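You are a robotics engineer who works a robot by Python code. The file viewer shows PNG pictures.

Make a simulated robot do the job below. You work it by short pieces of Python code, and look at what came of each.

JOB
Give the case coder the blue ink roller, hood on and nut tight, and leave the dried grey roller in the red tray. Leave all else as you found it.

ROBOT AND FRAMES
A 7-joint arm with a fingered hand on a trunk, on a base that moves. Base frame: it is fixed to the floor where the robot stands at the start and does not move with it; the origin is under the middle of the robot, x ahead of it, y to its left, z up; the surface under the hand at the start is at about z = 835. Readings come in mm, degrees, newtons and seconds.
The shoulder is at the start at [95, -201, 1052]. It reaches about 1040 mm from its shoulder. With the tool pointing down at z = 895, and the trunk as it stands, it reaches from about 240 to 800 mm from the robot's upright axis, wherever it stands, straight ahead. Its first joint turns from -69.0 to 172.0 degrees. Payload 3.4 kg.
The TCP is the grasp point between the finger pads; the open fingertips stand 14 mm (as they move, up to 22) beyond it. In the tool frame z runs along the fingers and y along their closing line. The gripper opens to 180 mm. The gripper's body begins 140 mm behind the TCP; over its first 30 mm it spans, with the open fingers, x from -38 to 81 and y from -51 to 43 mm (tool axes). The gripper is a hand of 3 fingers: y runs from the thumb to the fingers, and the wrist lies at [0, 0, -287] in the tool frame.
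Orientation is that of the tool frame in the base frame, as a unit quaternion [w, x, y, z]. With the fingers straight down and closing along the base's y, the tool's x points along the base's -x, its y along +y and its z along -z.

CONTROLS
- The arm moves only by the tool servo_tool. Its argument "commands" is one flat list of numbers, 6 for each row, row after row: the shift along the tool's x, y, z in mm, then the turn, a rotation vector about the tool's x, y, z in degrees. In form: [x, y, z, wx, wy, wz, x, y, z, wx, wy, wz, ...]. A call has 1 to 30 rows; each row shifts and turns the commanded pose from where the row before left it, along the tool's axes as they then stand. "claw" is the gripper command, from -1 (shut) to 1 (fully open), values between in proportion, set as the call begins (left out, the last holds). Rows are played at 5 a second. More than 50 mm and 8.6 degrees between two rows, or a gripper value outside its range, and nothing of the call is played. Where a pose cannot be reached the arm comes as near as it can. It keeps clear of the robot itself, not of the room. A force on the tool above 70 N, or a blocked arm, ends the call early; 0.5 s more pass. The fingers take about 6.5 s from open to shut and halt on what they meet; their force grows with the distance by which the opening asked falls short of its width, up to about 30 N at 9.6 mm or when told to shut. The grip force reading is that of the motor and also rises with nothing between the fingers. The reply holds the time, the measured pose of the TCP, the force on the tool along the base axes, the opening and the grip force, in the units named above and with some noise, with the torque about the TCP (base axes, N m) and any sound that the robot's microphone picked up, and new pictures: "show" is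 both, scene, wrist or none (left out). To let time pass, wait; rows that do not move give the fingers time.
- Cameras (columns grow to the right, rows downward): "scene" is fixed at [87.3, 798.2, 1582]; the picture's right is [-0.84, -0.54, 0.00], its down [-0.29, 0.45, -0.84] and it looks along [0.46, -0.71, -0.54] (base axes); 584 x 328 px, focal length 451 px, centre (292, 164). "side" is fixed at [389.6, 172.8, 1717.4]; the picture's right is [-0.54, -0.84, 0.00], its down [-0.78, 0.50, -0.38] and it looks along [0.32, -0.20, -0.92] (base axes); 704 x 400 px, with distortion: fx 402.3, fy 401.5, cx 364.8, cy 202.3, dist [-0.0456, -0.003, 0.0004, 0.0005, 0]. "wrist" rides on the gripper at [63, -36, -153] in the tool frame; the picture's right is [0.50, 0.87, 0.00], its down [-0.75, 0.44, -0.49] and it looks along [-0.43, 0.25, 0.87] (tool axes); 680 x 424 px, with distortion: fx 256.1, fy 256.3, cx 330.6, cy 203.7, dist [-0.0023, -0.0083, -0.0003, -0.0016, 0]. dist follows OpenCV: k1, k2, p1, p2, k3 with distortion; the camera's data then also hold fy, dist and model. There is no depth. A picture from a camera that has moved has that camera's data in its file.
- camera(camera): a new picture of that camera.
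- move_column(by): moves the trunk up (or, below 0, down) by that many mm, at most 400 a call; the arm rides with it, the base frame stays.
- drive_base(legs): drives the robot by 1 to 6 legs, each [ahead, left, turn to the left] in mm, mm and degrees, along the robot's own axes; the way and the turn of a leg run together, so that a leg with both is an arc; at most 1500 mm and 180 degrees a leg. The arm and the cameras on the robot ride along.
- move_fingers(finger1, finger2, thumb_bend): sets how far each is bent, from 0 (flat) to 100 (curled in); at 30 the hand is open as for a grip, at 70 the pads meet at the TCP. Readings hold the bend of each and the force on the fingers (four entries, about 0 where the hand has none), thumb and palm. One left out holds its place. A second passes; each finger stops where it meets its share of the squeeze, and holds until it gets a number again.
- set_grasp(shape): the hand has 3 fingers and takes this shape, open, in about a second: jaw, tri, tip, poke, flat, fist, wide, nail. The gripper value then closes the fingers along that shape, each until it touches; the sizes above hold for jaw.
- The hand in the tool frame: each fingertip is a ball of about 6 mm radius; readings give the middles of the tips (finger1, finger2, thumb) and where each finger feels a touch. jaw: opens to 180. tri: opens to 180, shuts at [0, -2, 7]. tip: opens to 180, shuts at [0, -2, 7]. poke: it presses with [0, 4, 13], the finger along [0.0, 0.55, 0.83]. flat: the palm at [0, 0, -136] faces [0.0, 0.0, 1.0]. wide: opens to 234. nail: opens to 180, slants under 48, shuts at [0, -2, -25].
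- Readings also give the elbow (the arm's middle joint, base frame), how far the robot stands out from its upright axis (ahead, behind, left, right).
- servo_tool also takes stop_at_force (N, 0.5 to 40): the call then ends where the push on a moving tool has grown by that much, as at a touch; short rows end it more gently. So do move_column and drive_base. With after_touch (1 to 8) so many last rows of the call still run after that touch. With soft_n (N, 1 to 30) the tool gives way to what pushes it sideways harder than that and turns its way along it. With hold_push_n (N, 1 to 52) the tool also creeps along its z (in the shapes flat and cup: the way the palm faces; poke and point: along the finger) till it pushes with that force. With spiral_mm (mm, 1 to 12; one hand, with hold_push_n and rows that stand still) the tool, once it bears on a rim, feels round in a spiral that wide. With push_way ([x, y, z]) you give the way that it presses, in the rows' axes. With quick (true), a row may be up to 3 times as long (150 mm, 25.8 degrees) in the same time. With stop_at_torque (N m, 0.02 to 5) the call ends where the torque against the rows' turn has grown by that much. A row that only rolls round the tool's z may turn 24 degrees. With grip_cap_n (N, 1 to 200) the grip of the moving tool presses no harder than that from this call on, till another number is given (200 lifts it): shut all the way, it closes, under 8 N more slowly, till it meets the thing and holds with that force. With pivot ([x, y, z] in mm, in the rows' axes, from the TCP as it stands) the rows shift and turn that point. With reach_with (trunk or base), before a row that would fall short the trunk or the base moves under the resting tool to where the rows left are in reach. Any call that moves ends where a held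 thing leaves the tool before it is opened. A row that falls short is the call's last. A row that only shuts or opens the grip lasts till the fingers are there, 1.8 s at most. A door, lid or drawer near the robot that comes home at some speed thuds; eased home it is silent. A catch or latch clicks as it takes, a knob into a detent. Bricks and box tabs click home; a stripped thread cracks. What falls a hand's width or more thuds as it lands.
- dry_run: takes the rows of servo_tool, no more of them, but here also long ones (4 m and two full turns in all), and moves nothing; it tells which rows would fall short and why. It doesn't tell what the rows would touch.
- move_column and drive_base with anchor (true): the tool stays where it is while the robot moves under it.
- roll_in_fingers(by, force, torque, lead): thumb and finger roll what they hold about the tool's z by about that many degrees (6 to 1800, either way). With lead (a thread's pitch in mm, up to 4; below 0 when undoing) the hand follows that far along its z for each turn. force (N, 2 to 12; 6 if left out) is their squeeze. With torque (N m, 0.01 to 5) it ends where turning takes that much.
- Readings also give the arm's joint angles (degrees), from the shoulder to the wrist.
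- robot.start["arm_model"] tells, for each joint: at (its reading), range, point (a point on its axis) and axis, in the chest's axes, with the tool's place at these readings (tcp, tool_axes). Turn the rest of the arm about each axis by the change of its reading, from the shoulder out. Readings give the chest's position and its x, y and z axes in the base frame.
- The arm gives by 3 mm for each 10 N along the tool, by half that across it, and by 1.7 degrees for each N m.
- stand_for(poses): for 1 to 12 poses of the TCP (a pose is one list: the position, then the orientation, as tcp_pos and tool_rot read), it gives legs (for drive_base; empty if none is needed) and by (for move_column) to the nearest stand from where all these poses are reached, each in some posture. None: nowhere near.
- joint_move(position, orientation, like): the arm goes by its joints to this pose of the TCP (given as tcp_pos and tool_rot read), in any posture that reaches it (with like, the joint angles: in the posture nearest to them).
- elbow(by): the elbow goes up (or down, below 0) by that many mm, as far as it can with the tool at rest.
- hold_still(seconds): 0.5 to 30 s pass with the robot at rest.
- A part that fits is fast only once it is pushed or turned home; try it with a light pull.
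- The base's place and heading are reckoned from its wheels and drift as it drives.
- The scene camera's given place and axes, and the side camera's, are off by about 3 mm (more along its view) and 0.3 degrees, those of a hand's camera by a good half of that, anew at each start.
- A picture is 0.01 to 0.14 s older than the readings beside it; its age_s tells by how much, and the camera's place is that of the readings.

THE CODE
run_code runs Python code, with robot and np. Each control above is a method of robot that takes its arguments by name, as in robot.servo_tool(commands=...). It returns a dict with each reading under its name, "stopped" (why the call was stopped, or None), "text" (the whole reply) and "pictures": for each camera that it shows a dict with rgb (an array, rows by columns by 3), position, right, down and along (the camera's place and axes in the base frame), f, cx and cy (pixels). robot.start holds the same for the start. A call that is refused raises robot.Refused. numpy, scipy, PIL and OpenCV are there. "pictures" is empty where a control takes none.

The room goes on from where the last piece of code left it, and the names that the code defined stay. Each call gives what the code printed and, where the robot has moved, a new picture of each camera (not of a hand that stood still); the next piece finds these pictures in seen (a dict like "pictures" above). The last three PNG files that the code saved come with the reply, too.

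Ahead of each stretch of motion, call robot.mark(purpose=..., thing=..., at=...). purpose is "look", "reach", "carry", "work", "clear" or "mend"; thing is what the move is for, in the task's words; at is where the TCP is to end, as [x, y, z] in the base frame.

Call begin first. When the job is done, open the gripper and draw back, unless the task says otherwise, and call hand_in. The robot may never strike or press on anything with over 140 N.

Request:
begin()

```text
The code runs in /workdir/runs/start0.
t: 0.0
tcp_pos: [437.1, 76.3, 1030.5]
tool_rot: [-0.001, 0.0, 1.0, 0.001]
ft_force: [0.3, -0.3, -1.2]
moment: [-0.03, 0.01, -0.05]
gripper_width: 180.0
gripper_force: 0.1
shape: jaw
bend: [30.0, 30.0, 30.0]
finger forces: [0.0, 0.0, 0.0, 0.1, 0.0, 0.1]
fingertips: [[83.7, 47.9, 7.2], [-82.5, 47.4, 5.9], [-0.5, -96.1, 7.7]]
joint angles: [133.4, 14.7, -83.7, 93.2, -61.1, 101.0, 172.9]
elbow: [424.5, -264.9, 1235.9]
trunk travel left (down, up): [-162.0, 380.0]
robot x, y, heading: [-0.2, -0.6, -0.1]
stands out: [545.0, 255.0, 237.0, 336.0]
chest position: [80.8, -2.5, 1054.6]
chest axes: [[0.9667, 0.0006, -0.2561], [0.0, 1.0, 0.0022], [0.2561, -0.0021, 0.9667]]
at 0 s; pictures: scene, wrist, side
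```

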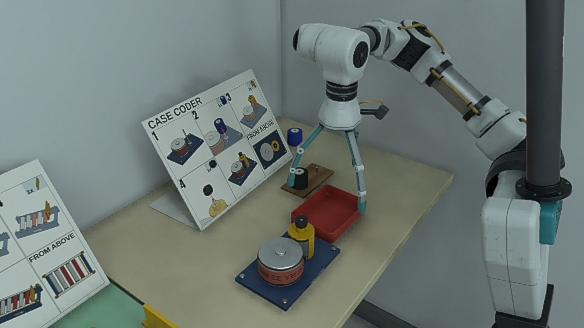

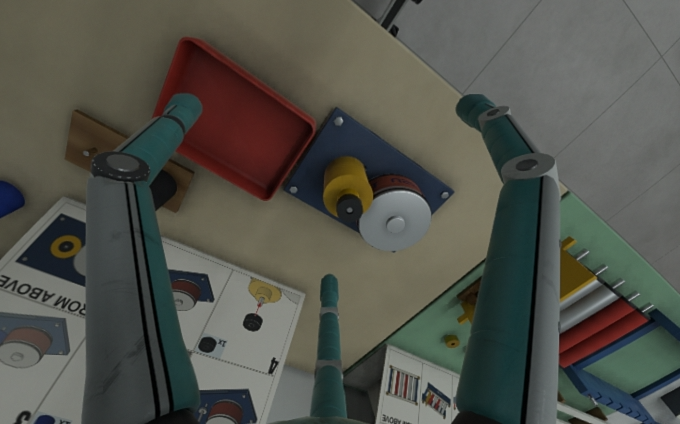

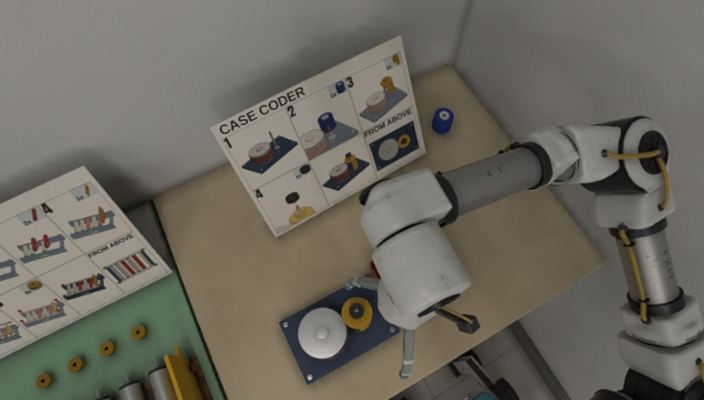

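```python
from PIL import Image
import cv2, json
print(robot.start.keys())
P=robot.start['pictures']
for k,v in P.items():
    print(k,{a:b for a,b in v.items() if a!='rgb'})
def crop(p,box,s,name):
    im=Image.fromarray(np.asarray(p['rgb']).astype(np.uint8)).crop(box)
    im=im.resize((int(im.width*s),int(im.height*s)),Image.BICUBIC); im.save(name)
crop(P['scene'],(130,60,330,240),6,'a.png')
crop(P['side'],(200,25,470,245),5,'b.png')
crop(P['scene'],(220,120,380,320),6,'c.png')
print(robot.start['arm_model'])
```

```text
dict_keys(['stopped', 'text', 't', 'tcp_pos', 'tool_rot', 'ft_force', 'moment', 'gripper_width', 'gripper_force', 'shape', 'bend', 'finger forces', 'fingertips', 'joint angles', 'elbow', 'trunk travel left (down, up)', 'robot x, y, heading', 'stands out', 'chest position', 'chest axes', 'pictures', 'arm_model'])
scene {'position': array([  87.3,  798.2, 1582. ]), 'right': array([-0.841, -0.541,  0.   ]), 'down': array([-0.2899,  0.4507, -0.8443]), 'along': array([ 0.4568, -0.7101, -0.5359]), 'f': 450.6, 'cx': 292.0, 'cy': 164.0, 'age_s': 0.068}
wrist {'position': array([ 374.7,   42.2, 1184.3]), 'right': array([-5.011e-01,  8.654e-01,  2.000e-04]), 'down': array([0.753 , 0.4359, 0.4929]), 'along': array([ 0.4265,  0.2472, -0.8701]), 'f': 256.1, 'cx': 330.6, 'cy': 203.7, 'fy': 256.3, 'dist': array([-0.0023, -0.0083, -0.0003, -0.0016,  0.    ]), 'model': 'radial', 'age_s': 0.043}
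side {'position': array([ 389.6,  172.8, 1717.4]), 'right': array([-0.5362, -0.8441,  0.    ]), 'down': array([-0.78  ,  0.4955, -0.3823]), 'along': array([ 0.3227, -0.205 , -0.924 ]), 'f': 402.3, 'cx': 364.8, 'cy': 202.3, 'fy': 401.5, 'dist': array([-0.0456, -0.003 ,  0.0004,  0.0005,  0.    ]), 'model': 'radial', 'age_s': 0.101}
{'at': [133.36, 14.66, -83.74, 93.19, -61.13, 101.03, 172.91], 'range': [[-66.0, 170.0], [-23.0, 147.0], [-147.0, 147.0], [2.0, 144.0], [-164.0, 164.0], [-115.0, 115.0], [-172.0, 172.0]], 'point': [[15.1, -123.8, 0.0], [15.0, -198.7, 0.1], [95.9, -227.8, 77.3], [287.9, -264.7, 265.2], [318.3, -160.3, 311.3], [271.2, 83.3, 345.6], [285.5, 83.1, 292.5]], 'axis': [[-0.0006, -1.0, 0.0021], [0.6899, -0.0019, -0.7239], [0.7002, -0.252, 0.668], [-0.7058, -0.1036, 0.7008], [0.0683, 0.9747, 0.2129], [-0.9583, 0.1234, -0.2579], [0.2594, -0.0035, -0.9658]], 'slides': [False, False, False, False, False, False, False], 'tcp': [345.7, 82.3, 68.2], 'tool_axes': [[-0.9658, 0.0, -0.2594], [0.0009, 1.0, -0.0034], [0.2594, -0.0035, -0.9658]]}
at 0 s; pictures: a.png, b.png, c.png
```

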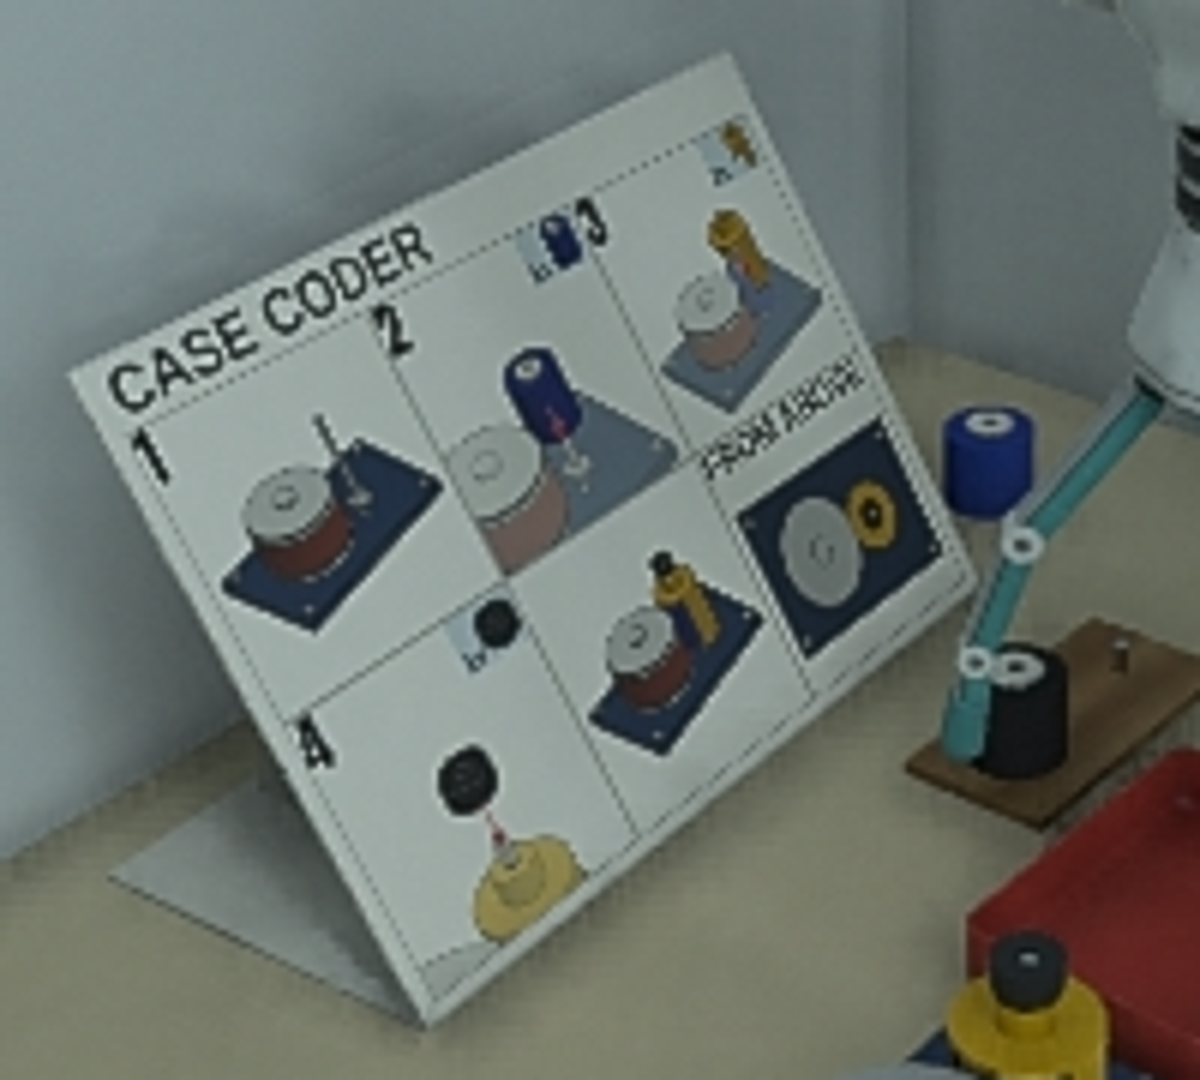

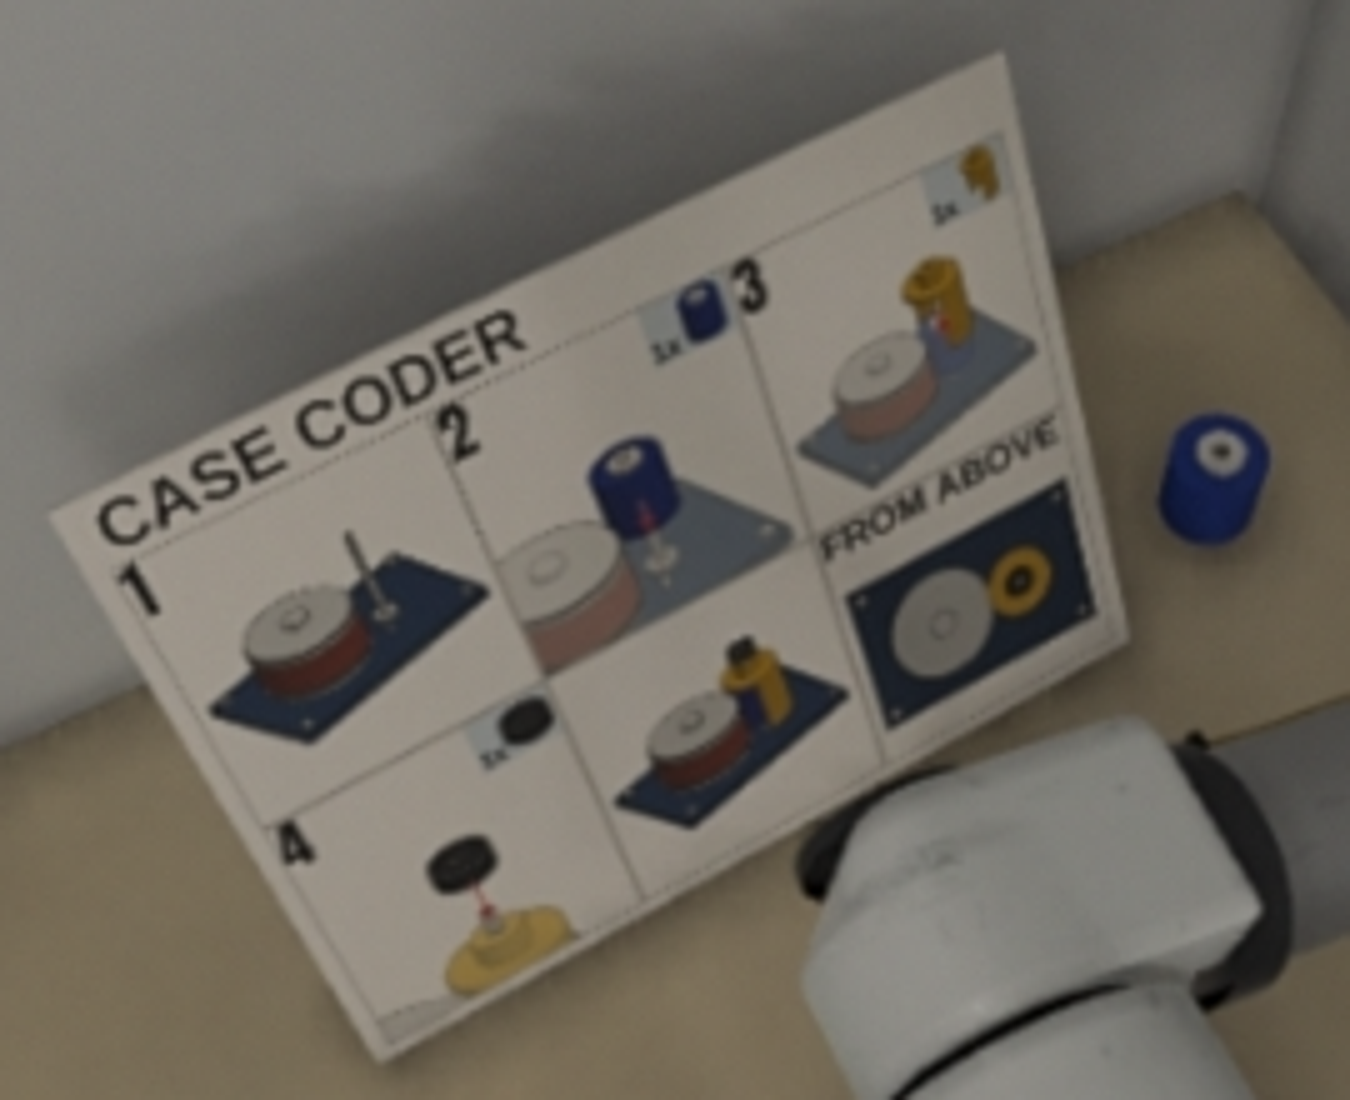

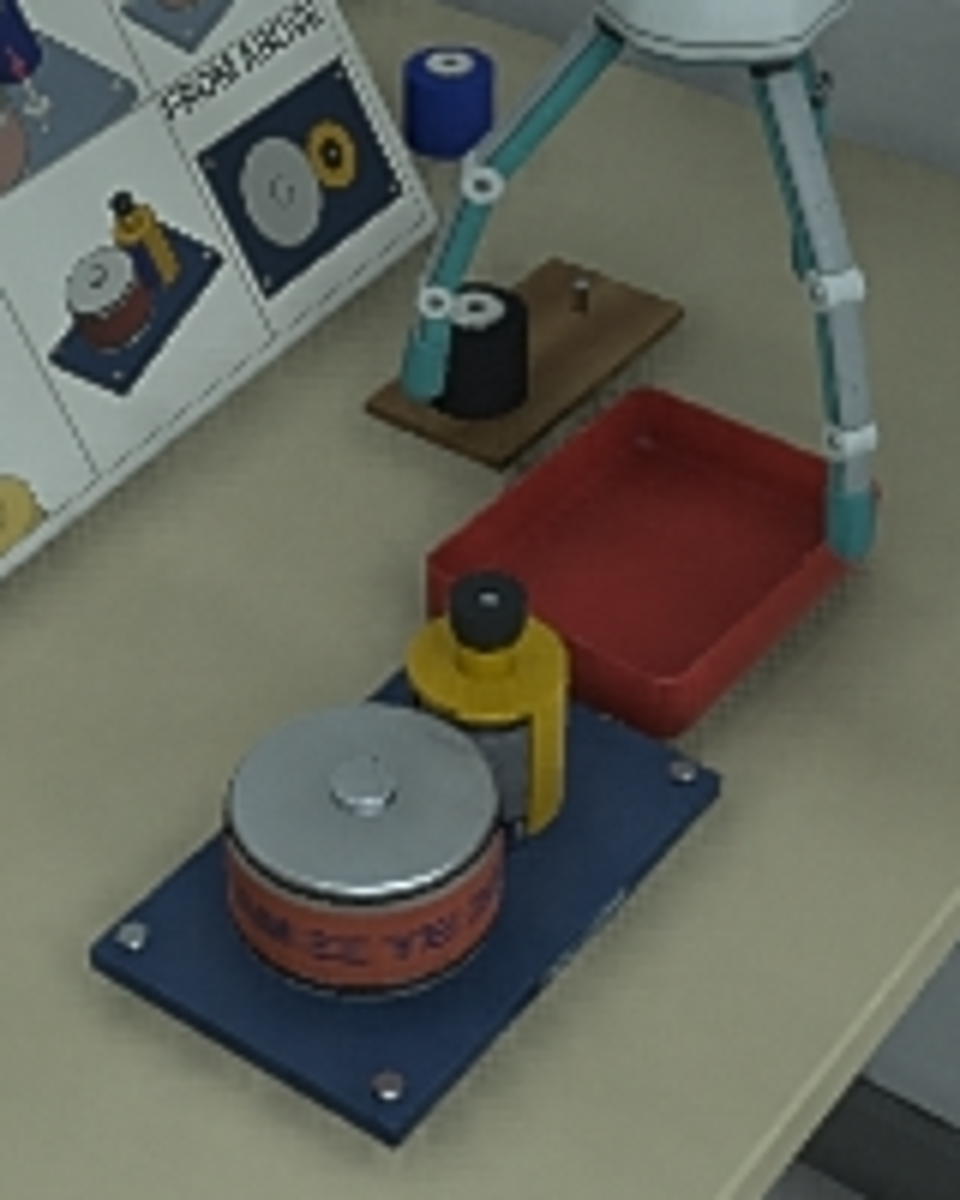

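```python
from scipy.spatial.transform import Rotation as Rot
def grab(cam,n=6):
    acc=None
    for i in range(n):
        p=robot.camera(camera=cam)['pictures'][cam]
        a=np.asarray(p['rgb']).astype(float)
        acc=a if acc is None else acc+a
    q=dict(p); q['rgb']=acc/n
    return q
def K(p): return np.array([[p['f'],0,p['cx']],[0,p.get('fy',p['f']),p['cy']],[0,0,1.]])
def D(p): return np.array(p.get('dist',np.zeros(5)),float)
def RC(p): return np.array([p['right'],p['down'],p['along']],float)
def proj(p,X):
    X=np.atleast_2d(np.array(X,float)); Xc=(X-p['position'])@RC(p).T
    uv,_=cv2.projectPoints(Xc,np.zeros(3),np.zeros(3),K(p),D(p)); return uv.reshape(-1,2)
def ray(p,uv):
    n=cv2.undistortPoints(np.array([[uv]],float),K(p),D(p)).ravel()
    d=RC(p).T@np.array([n[0],n[1],1.]); return np.array(p['position'],float),d/np.linalg.norm(d)
def onz(p,uv,z):
    o,d=ray(p,uv); return o+d*(z-o[2])/d[2]
def tri(obs):
    A=np.zeros((3,3));b=np.zeros(3);rs=[ray(p,uv) for p,uv in obs]
    for o,d in rs:
        M=np.eye(3)-np.outer(d,d);A+=M;b+=M@o
    X=np.linalg.solve(A,b)
    return X,[round(float(np.linalg.norm(np.cross(X-o,d))),1) for o,d in rs]
from PIL import ImageDraw
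def crop(p,box,s,name,gain=1.0,curves=(),grid=10):
    a=np.clip(np.asarray(p['rgb']).astype(float)*gain,0,255).astype(np.uint8)
    im=Image.fromarray(a).crop(box)
    im=im.resize((int(im.width*s),int(im.height*s)),Image.BICUBIC)
    dr=ImageDraw.Draw(im)
    T=lambda u,v:((u+0.5-box[0])*s,(v+0.5-box[1])*s)
    if grid:
        for u in range((box[0]//grid+1)*grid,box[2],grid):
            x,_=T(u,0); dr.line([x,0,x,8],fill=(255,255,0)); dr.text((x+2,8),str(u),fill=(255,255,0))
        for v in range((box[1]//grid+1)*grid,box[3],grid):
            _,y=T(0,v); dr.line([0,y,8,y],fill=(255,255,0)); dr.text((10,y-5),str(v),fill=(255,255,0))
    for c in curves:
        uv=proj(p,c)
        if len(uv)==1:
            x,y=T(*uv[0]); dr.line([x-5,y,x+5,y],fill=(0,255,0)); dr.line([x,y-5,x,y+5],fill=(0,255,0))
        else: dr.line([T(*q) for q in uv],fill=(0,255,0))
    im.save(name)
S0={c:grab(c,8) for c in ['scene','side','wrist']}
crop(S0['wrist'],(275,95,465,265),6,'a.png',1.6)
crop(S0['side'],(270,270,410,390),8,'b.png',1.4)
crop(S0['scene'],(250,205,345,300),12,'c.png',1.4)
```

```text
at 0 s; pictures: a.png, b.png, c.png
```

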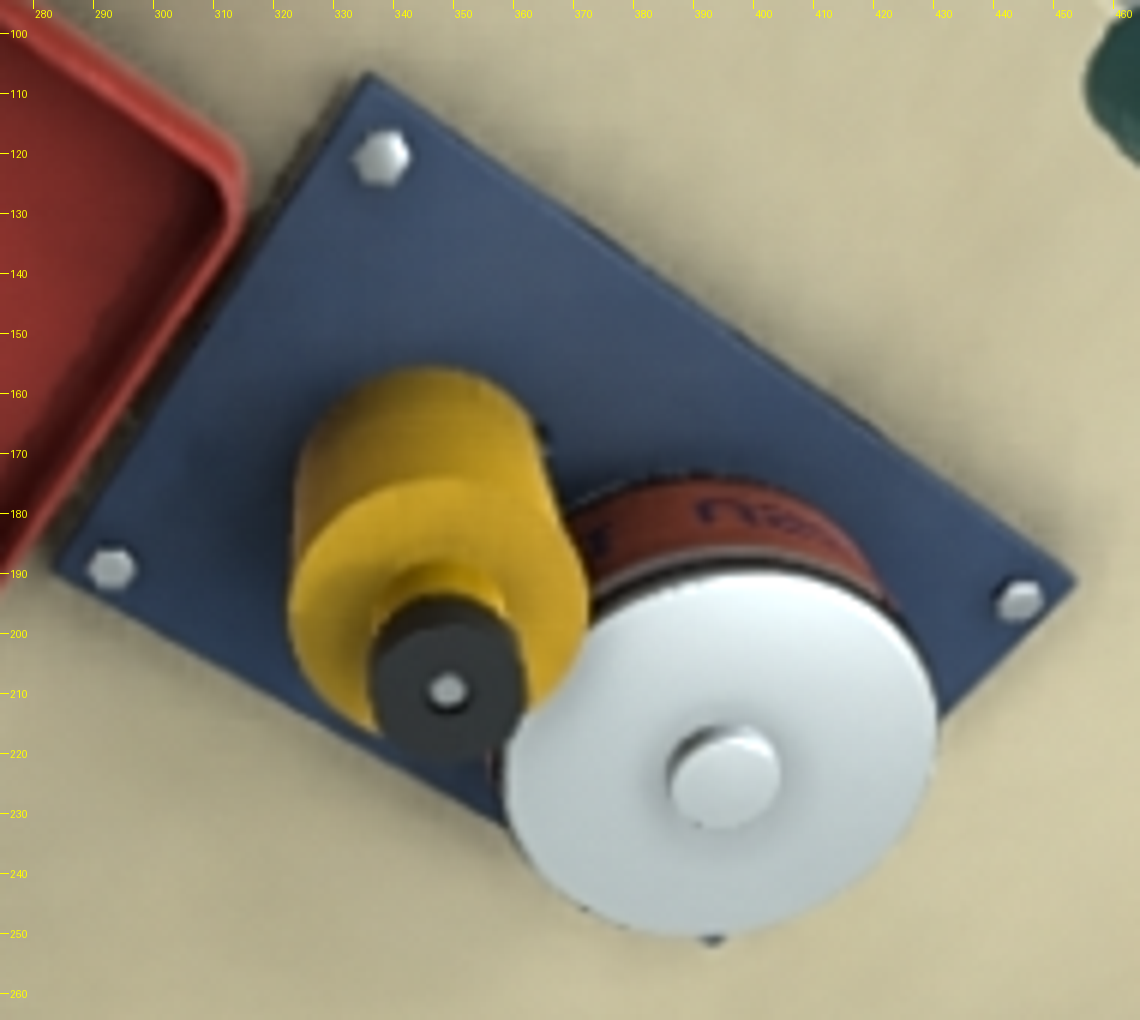

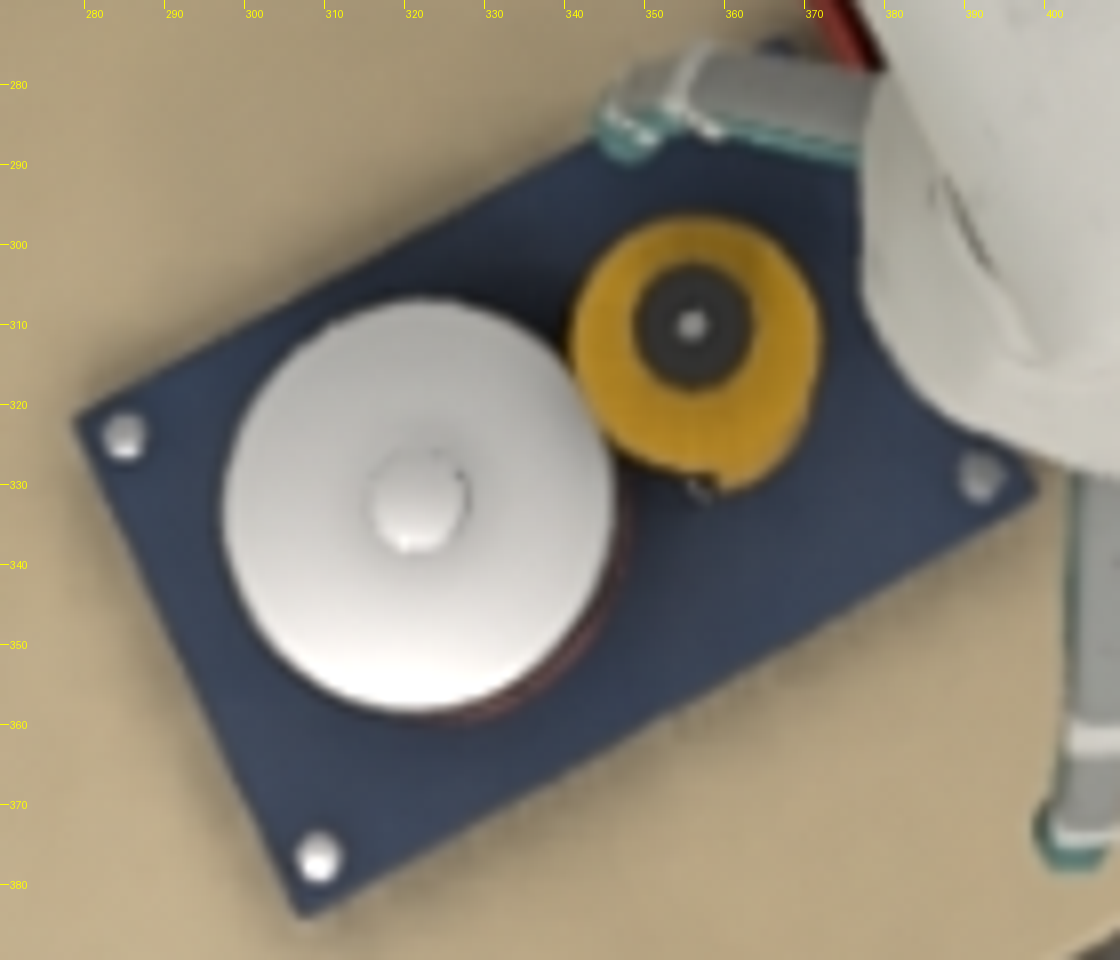

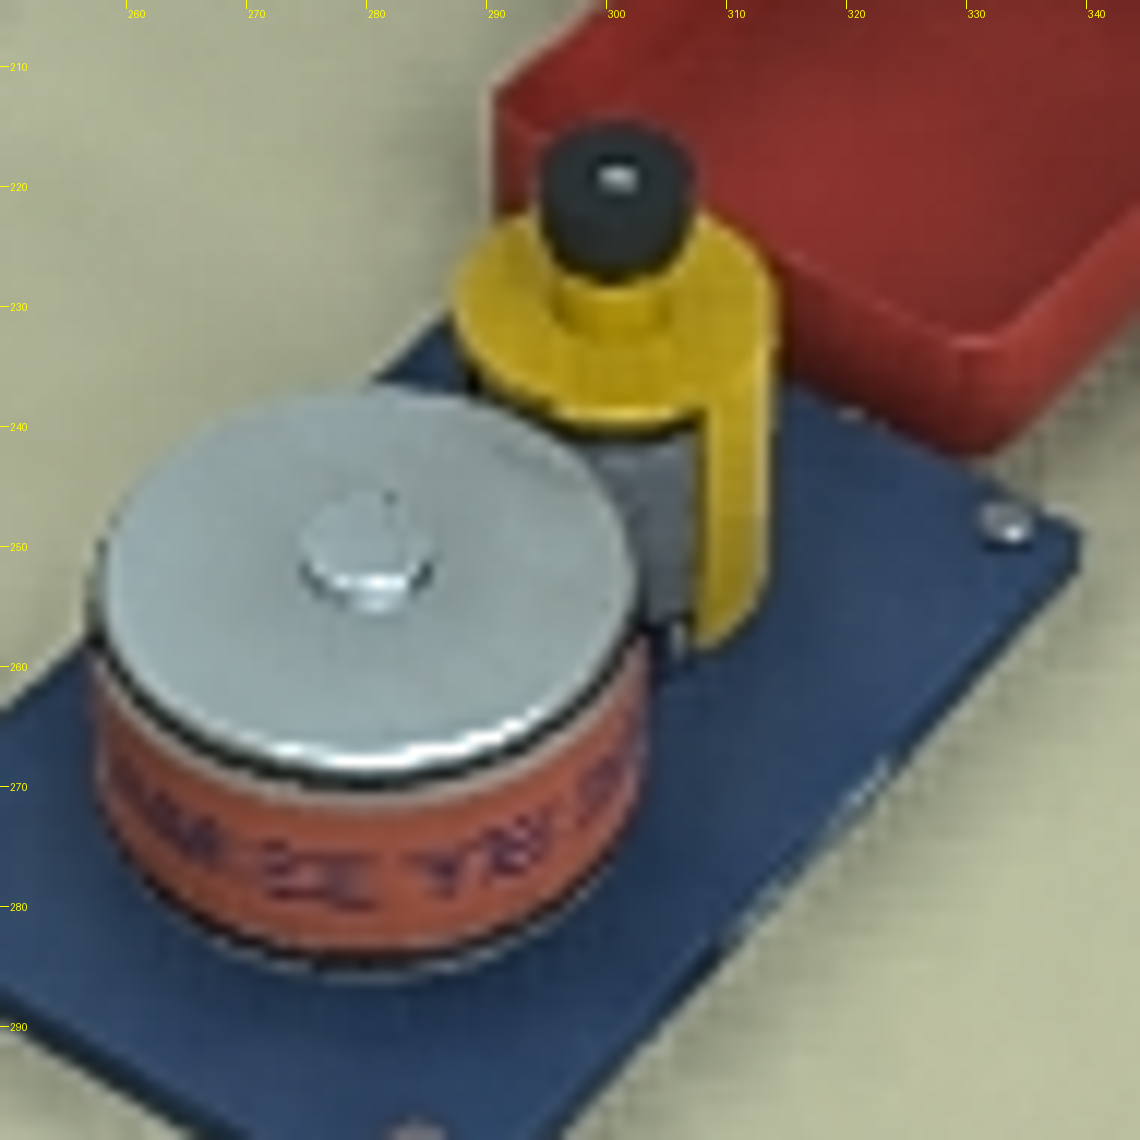

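```python
W,SI,SC=S0['wrist'],S0['side'],S0['scene']
def px(box,s,x,y): return (box[0]+x/s-0.5, box[1]+y/s-0.5)
w=lambda x,y:px((275,95),6,x,y); si=lambda x,y:px((270,270),8,x,y); sc=lambda x,y:px((250,205),12,x,y)
sc2=lambda x,y:px((220,120),6,x,y)
obs={'stud':[(W,w(448,690)),(SI,si(692,325)),(SC,sc(618,178))],
'hub':[(W,w(725,778)),(SI,si(416,502)),(SC,sc(366,540))],
's1':[(W,w(382,158)),(SI,si(980,476)),(SC,sc(1006,520))],
's2':[(W,w(1020,602)),(SI,si(318,857)),(SC,sc2(388,1083))],
's3':[(SI,si(124,437)),(SC,sc2(132,934))],
'blue':[(SI,px((200,25),5,1221,452)),(SC,sc2(450,63))]}
for k,o in obs.items():
    print(k,tri(o))
    if len(o)==3:
        for i,j in[(0,1),(0,2),(1,2)]: print('   ',i,j,tri([o[i],o[j]]))
print('s4',onz(W,w(112,568),848))
crop(S0['wrist'],(0,20,330,260),4,'a.png',1.6,grid=20)
crop(S0['side'],(415,95,475,150),16,'b.png',1.4)
crop(S0['scene'],(270,115,380,245),9,'c.png',1.4)
```

```text
stud (array([487.55293692, 133.02659229, 943.74407929]), [1.7, 4.2, 3.4])
    0 1 (array([484.65169062, 131.56228768, 948.15668468]), [2.4, 2.4])
    0 2 (array([490.68917158, 132.67671113, 942.07696491]), [1.0, 1.0])
    1 2 (array([486.29787195, 134.62734522, 945.61522006]), [3.6, 3.6])
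hub (array([492.23521002, 209.19465117, 910.58511727]), [2.1, 4.9, 4.0])
    0 1 (array([489.89082664, 207.86096648, 911.94746714]), [3.1, 3.1])
    0 2 (array([495.57714816, 208.8041501 , 909.09997147]), [1.5, 1.5])
    1 2 (array([490.54370621, 211.16756722, 913.92637636]), [4.1, 4.1])
s1 (array([426.85393869,  85.91462946, 853.13339354]), [2.3, 4.9, 3.3])
    0 1 (array([424.457234  ,  85.06523043, 861.8765405 ]), [3.3, 3.3])
    0 2 (array([429.98350892,  85.17643531, 851.00071501]), [0.9, 0.9])
    1 2 (array([425.34347218,  87.74534154, 855.38499616]), [3.9, 3.9])
s2 (array([438.91861686, 275.77084591, 851.25610004]), [2.6, 5.2, 3.1])
    0 1 (array([437.39406549, 274.94412711, 851.5619304 ]), [3.8, 3.8])
    0 2 (array([442.03302565, 275.45368558, 849.93978327]), [0.7, 0.7])
    1 2 (array([436.9409115 , 277.29815833, 854.61989298]), [3.8, 3.8])
s3 (array([552.41113892, 270.10879364, 853.74449672]), [4.2, 4.2])
blue (array([ 775.77638958, -296.68578153,  890.84953522]), [5.3, 5.3])
s4 [545.84084222  78.18436414 848.        ]
at 0 s; pictures: a.png, b.png, c.png
```

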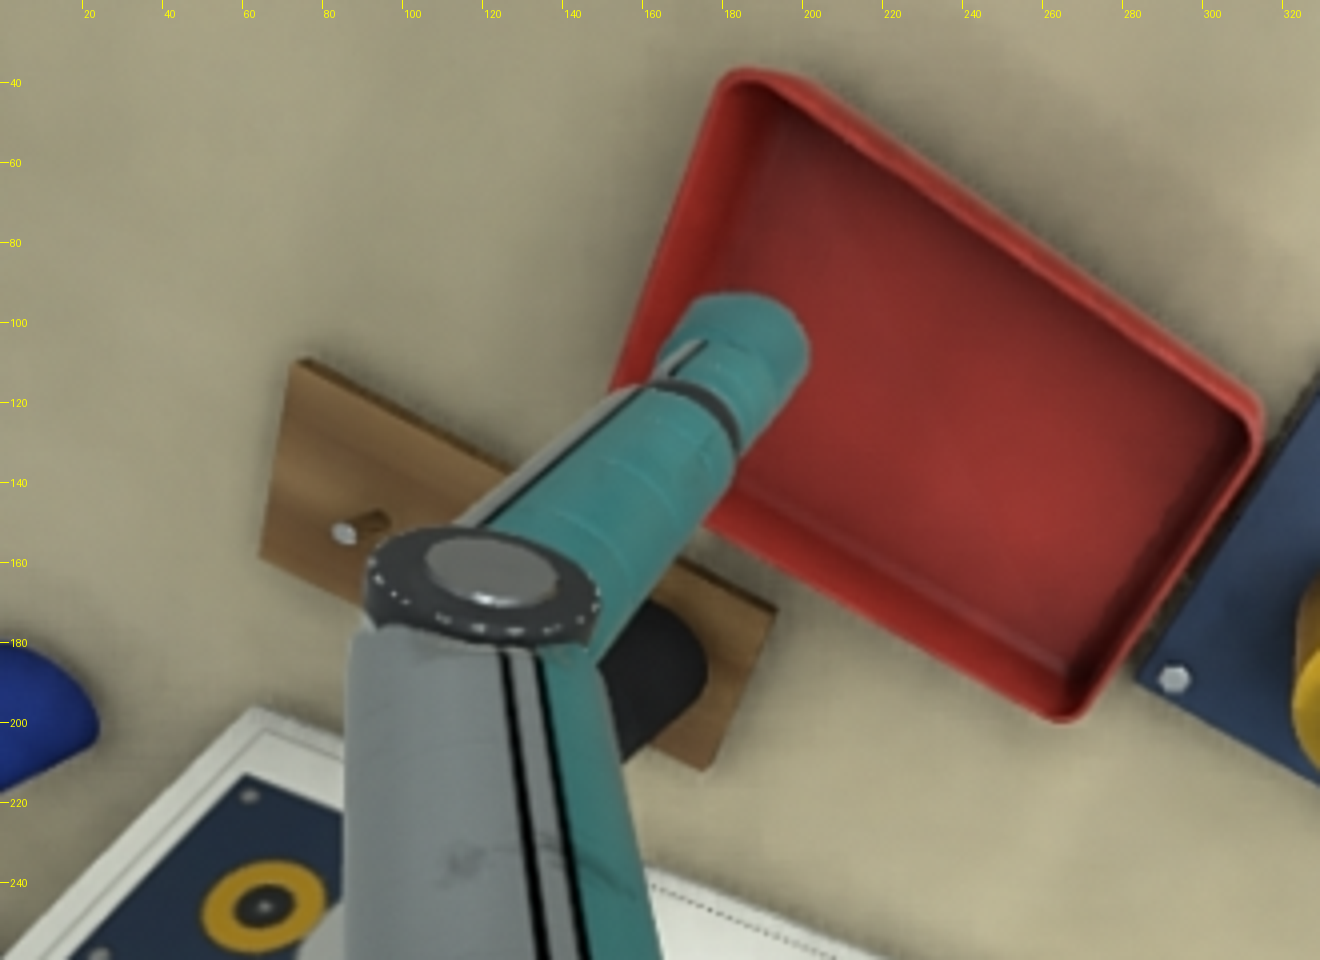

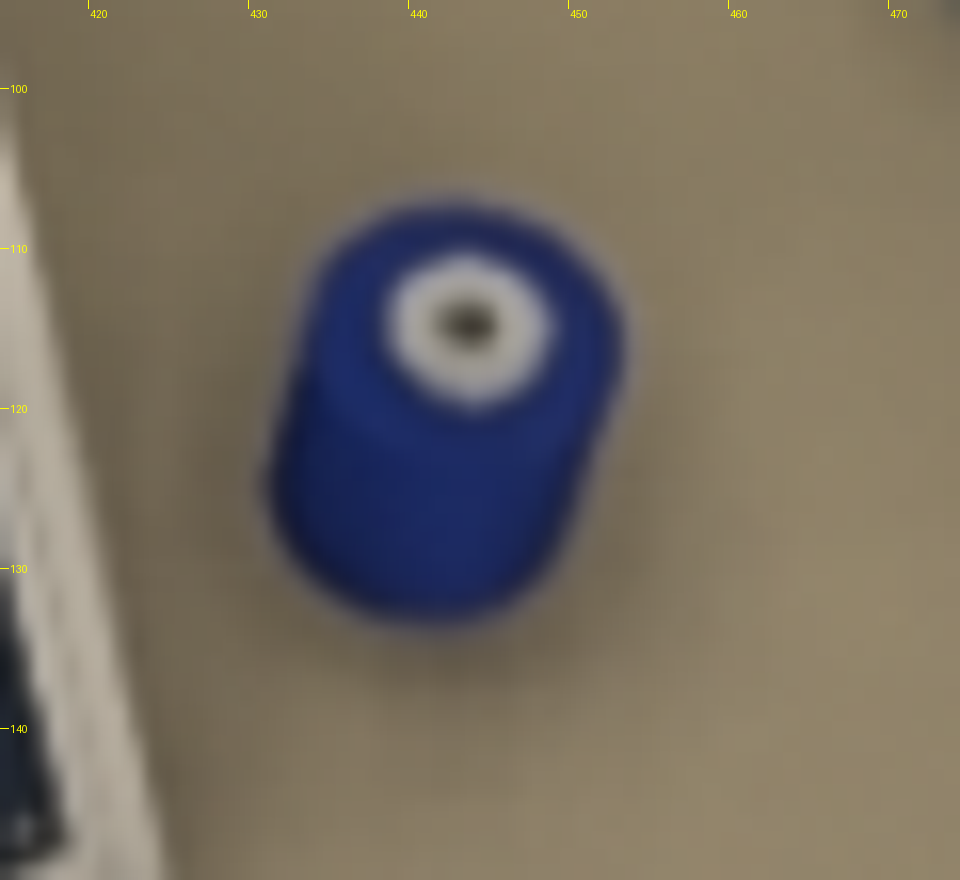

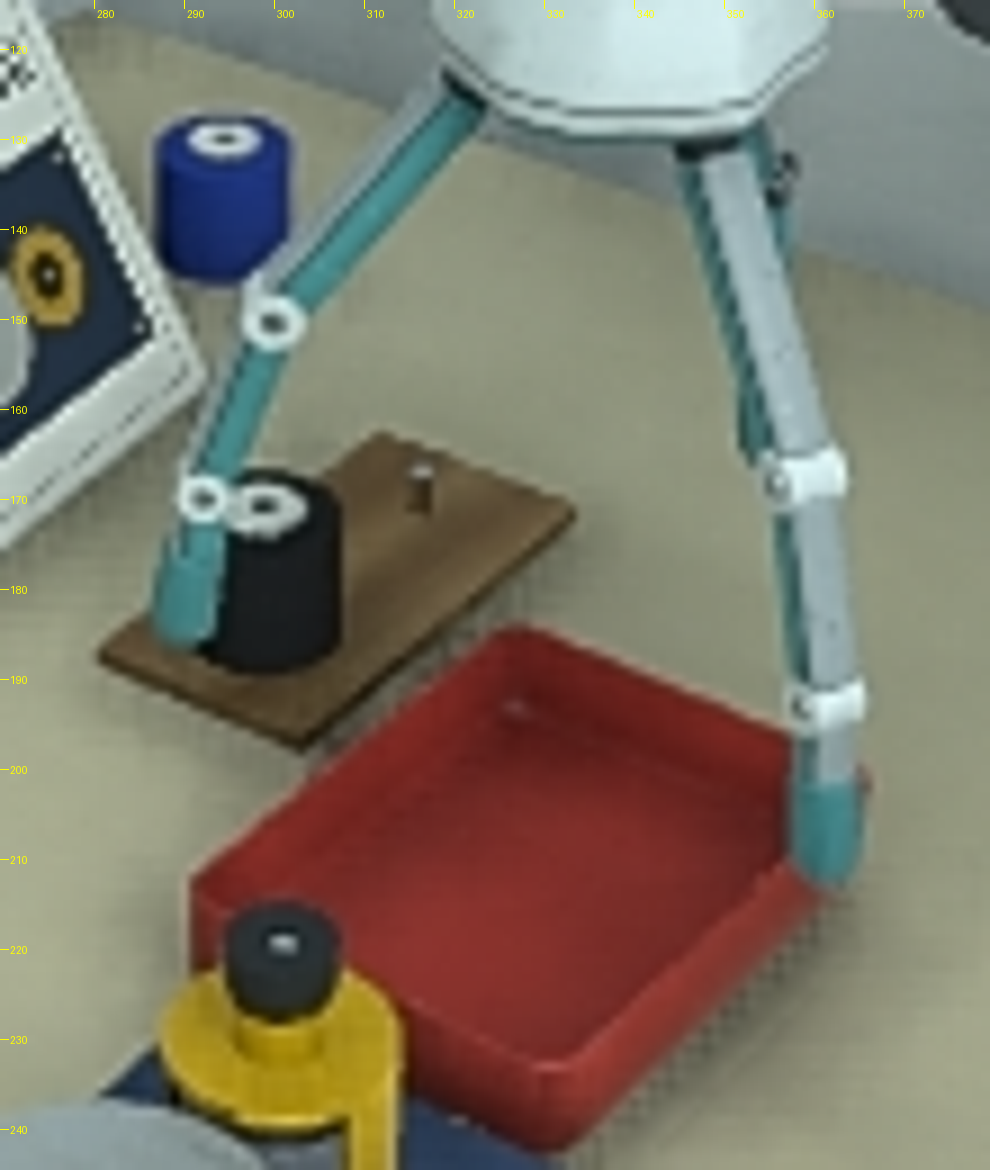

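```python
from scipy.optimize import least_squares
def adj(p,x):
    q=dict(p); R=Rot.from_rotvec(np.radians(x[3:6])).as_matrix()
    q['position']=np.array(p['position'])+x[:3]
    for k in['right','down','along']: q[k]=R@np.array(p[k])
    return q
w3=lambda x,y:px((0,20),4,x,y); sc3=lambda x,y:px((270,115),9,x,y)
O={'stud':[('wrist',w(448,690)),('side',si(692,325)),('scene',sc(618,178))],
'hub':[('wrist',w(725,778)),('side',si(416,502)),('scene',sc(366,540))],
's1':[('wrist',w(382,158)),('side',si(980,476)),('scene',sc(1006,520))],
's2':[('wrist',w(1020,602)),('side',si(318,857)),('scene',sc2(388,1083))],
's3':[('side',si(124,437)),('scene',sc2(132,934))],
'c1':[('wrist',w(368,72)),('side',si(1040,488)),('scene',sc(1082,530))],
'c2':[('wrist',w(1077,582)),('side',si(302,920)),('scene',sc2(395,1128))],
'peg':[('wrist',w3(344,533)),('scene',sc3(422,470))],
'b1':[('wrist',w3(293,363)),('scene',sc3(577,508))],
'b2':[('wrist',w3(776,614)),('scene',sc3(301,740))],
'b3':[('wrist',w3(707,771)),('scene',sc3(97,652))],
'b4':[('wrist',w3(258,555)),('scene',sc3(381,431))],
'blue':[('side',px((415,95),16,468,326)),('scene',sc3(225,138))]}
names=list(O); cams=['wrist','side','scene']
def quatR(q): return Rot.from_quat([q[1],q[2],q[3],q[0]]).as_matrix()
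R0=quatR(robot.start['tool_rot']); tips=np.array(robot.start['tcp_pos'])+np.array([[83,48,7],[-83,48,7],[0,-96,7]])@R0.T
def res(x):
    C={c:adj(S0[c],x[6*i:6*i+6]) for i,c in enumerate(cams)}
    r=list(x[:6]/[1.7,1.7,1.7,.17,.17,.17])+list(x[6:12]/[3,3,5,.3,.3,.3])+list(x[12:18]/[3.5,4,3.5,.3,.3,.3])
    X=x[18:].reshape(-1,3)
    for n,Xi in zip(names,X):
        for c,uv in O[n]: r+=list((proj(C[c],Xi)[0]-uv)/0.4)
    z=dict(zip(names,X[:,2]))
    r+=[(z['s1']-z['s2'])/.3,(z['s1']-z['s3'])/.3,(z['c1']-z['c2'])/.3,(z['b1']-z['b2'])/.3,(z['b1']-z['b3'])/.3,(z['b1']-z['b4'])/.3]
    return np.array(r)
x0=np.r_[np.zeros(18),np.concatenate([tri([(S0[c],uv) for c,uv in O[n]])[0] for n in names])]
sol=least_squares(res,x0); np.set_printoptions(precision=2,suppress=True)
print(sol.cost); print(sol.x[:18].reshape(3,6))
for n,Xi in zip(names,sol.x[18:].reshape(-1,3)): print(n,Xi)
CA={c:sol.x[6*i:6*i+6] for i,c in enumerate(cams)}
C={c:adj(S0[c],CA[c]) for c in cams}
def circ(c,z,r,a0=0,a1=360):
    a=np.radians(np.linspace(a0,a1,60)); return np.c_[c[0]+r*np.cos(a),c[1]+r*np.sin(a),np.full(60,z)]
ax=sol.x[18:21]
cv=[circ(ax,ax[2]-2,14),circ(ax,ax[2]-14,14),circ(ax,ax[2]-28,10),circ(ax,ax[2]-28,30),circ(ax,849,30,180,360)]+[[t] for t in tips]
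crop(C['wrist'],(305,140,395,240),11,'a.png',1.6,cv)
crop(C['side'],(330,270,420,390),9,'b.png',1.4,cv)
crop(C['scene'],(275,170,375,270),11,'c.png',1.4,cv)
```

```text
5.301969237257351
[[-0.53 -0.1   0.26  0.01  0.04  0.08]
 [ 1.75 -0.08 -0.1   0.01 -0.29 -0.02]
 [-0.12  0.67 -1.07  0.02  0.05 -0.17]]
stud [489.16 132.82 941.22]
hub [493.65 209.2  908.21]
s1 [428.44  85.22 849.12]
s2 [440.28 276.01 849.11]
s3 [555.97 268.78 849.11]
c1 [416.35  74.13 844.34]
c2 [429.88 287.51 844.37]
peg [ 628.39 -182.91  859.72]
b1 [ 588.64 -215.8   841.56]
b2 [597.2  -56.33 841.55]
b3 [676.42 -61.59 841.56]
b4 [ 666.75 -221.78  841.56]
blue [ 780.25 -302.81  885.46]
at 0 s; pictures: a.png, b.png, c.png
```

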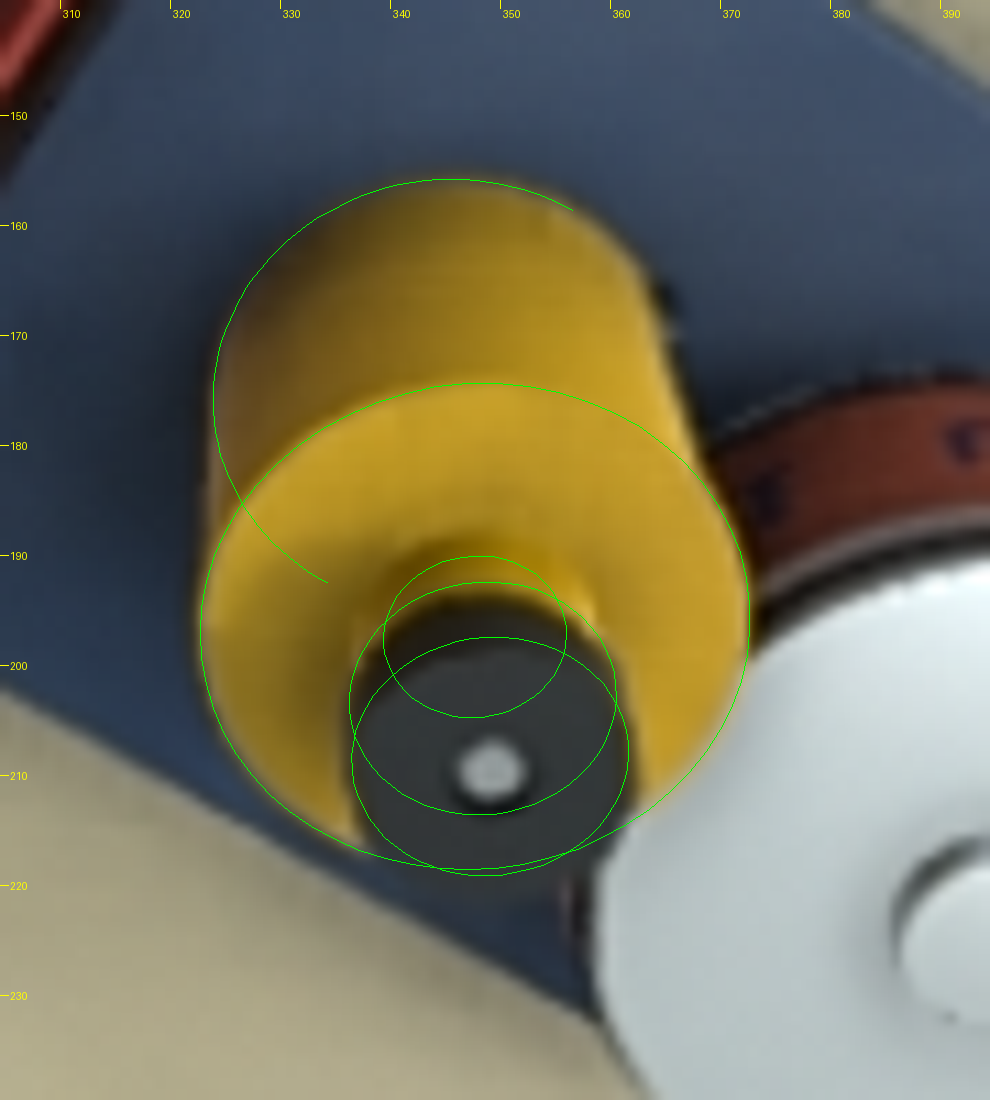

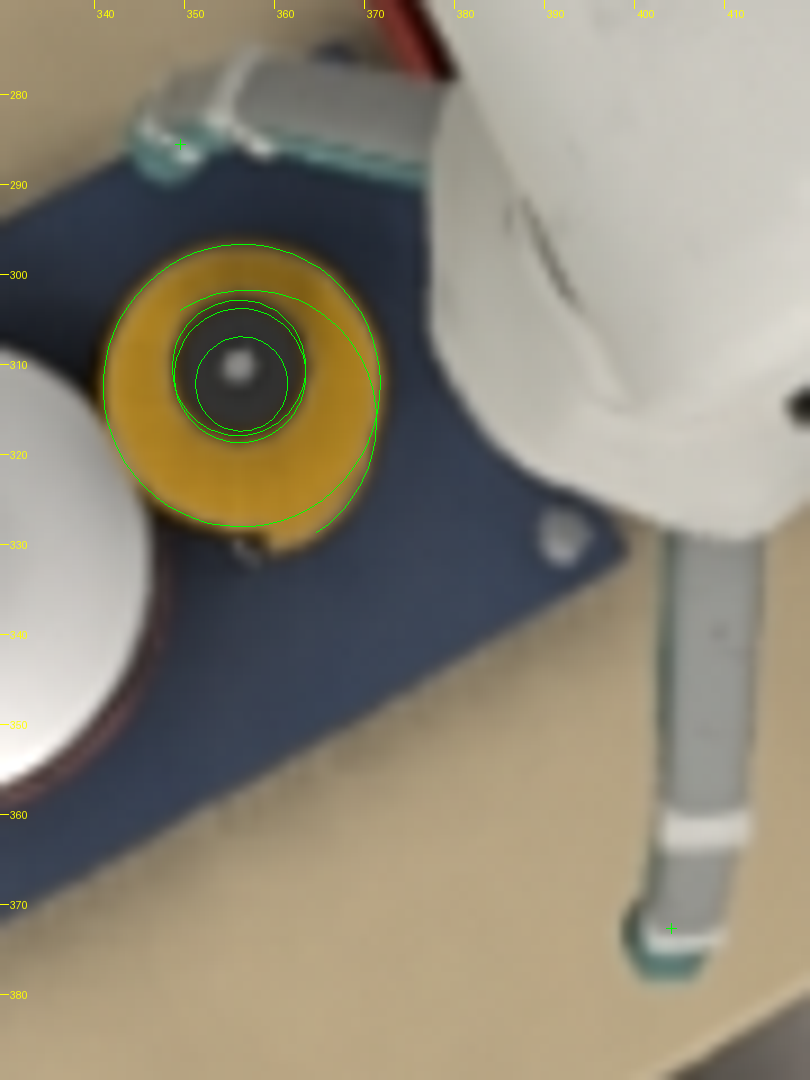

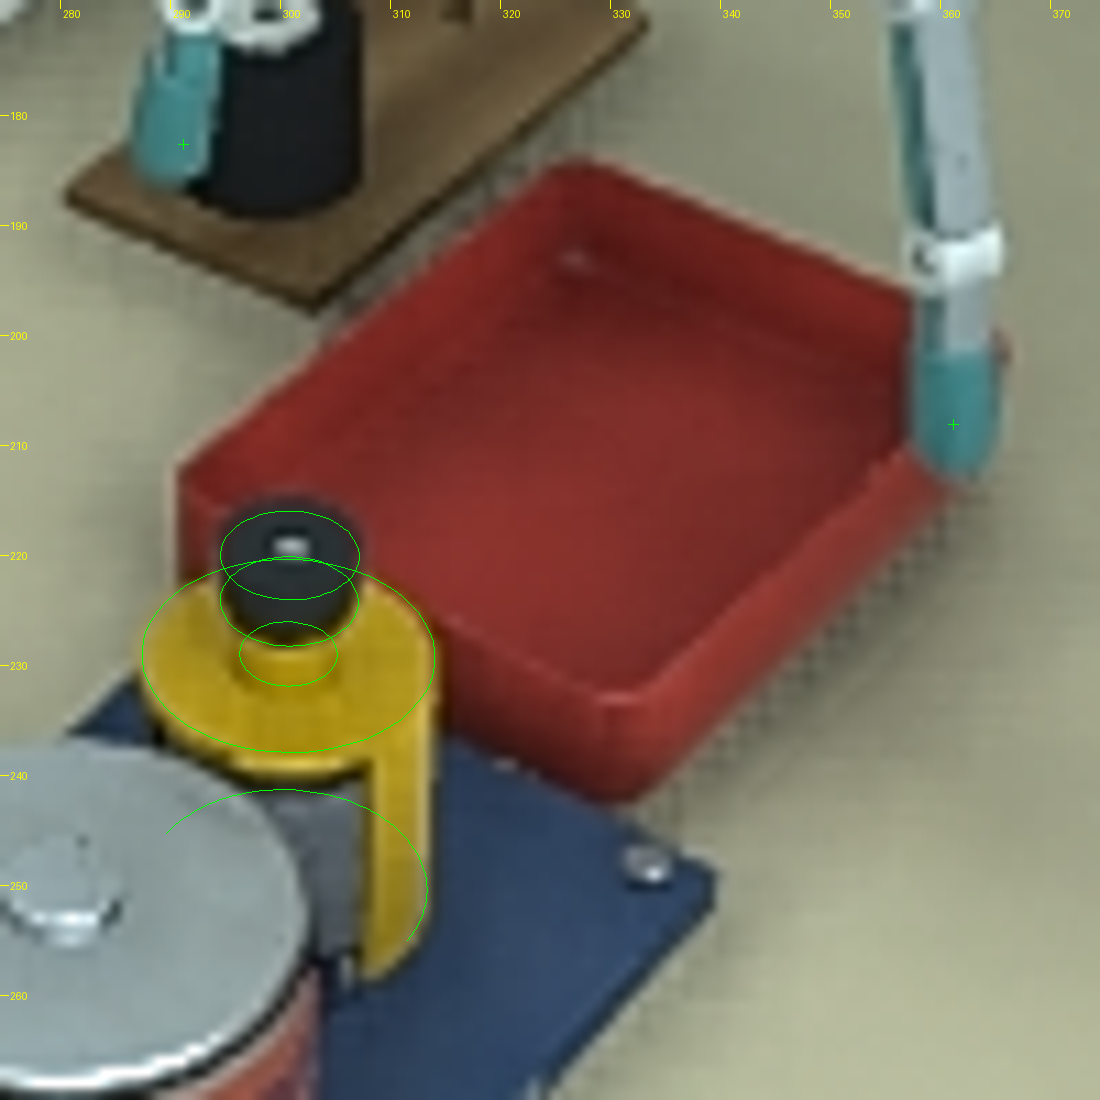

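```python
from scipy.spatial.transform import Slerp
RD=np.diag([-1.,1,-1])
def Ry(yaw): return Rot.from_euler('z',yaw,degrees=True).as_matrix()@RD
def yaw_of(R): 
    M=R@RD; return np.degrees(np.arctan2(M[1,0],M[0,0]))
last=robot.start
def state(n=6):
    rs=[robot.camera(camera='scene') for i in range(n)]
    return rs
r=robot.camera(camera='scene'); print(r.keys()); print(r['text'])
def rounded(pts,rad):
    pts=[np.array(p,float) for p in pts]; out=[pts[0]]
    for i in range(1,len(pts)-1):
        a,b,c=pts[i-1:i+2]; la=np.linalg.norm(b-a); lc=np.linalg.norm(c-b)
        ri=rad[i-1] if hasattr(rad,'__len__') else rad
        ra=min(ri,la*(1 if i==1 else .5)); rc=min(ri,lc*(1 if i==len(pts)-2 else .5))
        p0=b+(a-b)/la*ra; p2=b+(c-b)/lc*rc
        for t in np.linspace(0,1,20): out.append((1-t)**2*p0+2*t*(1-t)*b+t*t*p2)
    out.append(pts[-1]); return np.array(out)
def rows_for(p0,R0,pts,R1,n,rad=30,turn=(0,1)):
    cur=rounded([p0]+list(pts),rad); s=np.r_[0,np.cumsum(np.linalg.norm(np.diff(cur,axis=0),axis=1))]
    v=np.minimum(1,np.minimum(np.arange(1,n+1),np.arange(n,0,-1))/min(3.0,(n+1)/2)); u=np.cumsum(v)/v.sum()
    dR=Rot.from_matrix(R0.T@R1).as_rotvec(); rows=[]; p=np.array(p0,float); R=R0
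    for ui in u:
        q=np.array([np.interp(ui*s[-1],s,cur[:,k]) for k in range(3)])
        f=np.clip((ui-turn[0])/(turn[1]-turn[0]),0,1)
        Rn=R0@Rot.from_rotvec(dR*f).as_matrix()
        rows+=list(R.T@(q-p))+list(np.degrees(Rot.from_matrix(R.T@Rn).as_rotvec())); p,R=q,Rn
    return [float(x) for x in rows]
def brief(r):
    R=quatR(r['tool_rot'])
    print('t',r['t'],'stop',r['stopped'],'| pos',r['tcp_pos'],'yaw %.1f'%yaw_of(R),'zax',np.round(np.degrees(R[:2,2]),2),'| F',r['ft_force'],'M',r['moment'],'| w',r['gripper_width'],'gf',r['gripper_force'])
    print('   tips',np.array(r['fingertips']).tolist(),'ff',r['finger forces'],'q',r['joint angles'])
def claw(w): return float(np.clip(w/90-1,-1,1))
YAW=116.6
rows=rows_for(last['tcp_pos'],quatR(last['tool_rot']),[[489.2,132.8,972]],Ry(YAW),20)
print(robot.dry_run(commands=rows)['text'])
for tgt,yw in [([489,133,880],YAW),([780,-303,870],YAW),([780,-303,870],70),([780,-303,1000],70)]:
    print(tgt,yw,robot.dry_run(commands=rows_for(last['tcp_pos'],quatR(last['tool_rot']),[tgt],Ry(yw),20))['text'])
```

```text
dict_keys(['stopped', 'text', 'taken', 'pictures'])
taken
every row is in reach
fingertips at the last pose, as now bent (base frame): [[482.0, 40.0, 967.0], [408.0, 188.0, 967.0], [574.0, 178.0, 967.0]]
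[489, 133, 880] 116.6 every row is in reach
fingertips at the last pose, as now bent (base frame): [[482.0, 40.0, 874.0], [408.0, 188.0, 873.0], [574.0, 178.0, 874.0]]
[780, -303, 870] 116.6 every row is in reach
fingertips at the last pose, as now bent (base frame): [[773.0, -396.0, 866.0], [699.0, -248.0, 865.0], [865.0, -257.0, 866.0]]
[780, -303, 870] 70 every row is in reach
fingertips at the last pose, as now bent (base frame): [[705.0, -362.0, 866.0], [762.0, -206.0, 865.0], [869.0, -334.0, 866.0]]
[780, -303, 1000] 70 every row is in reach
fingertips at the last pose, as now bent (base frame): [[705.0, -362.0, 996.0], [762.0, -206.0, 995.0], [869.0, -333.0, 996.0]]
at 0 s; pictures: scene, wrist, side
```

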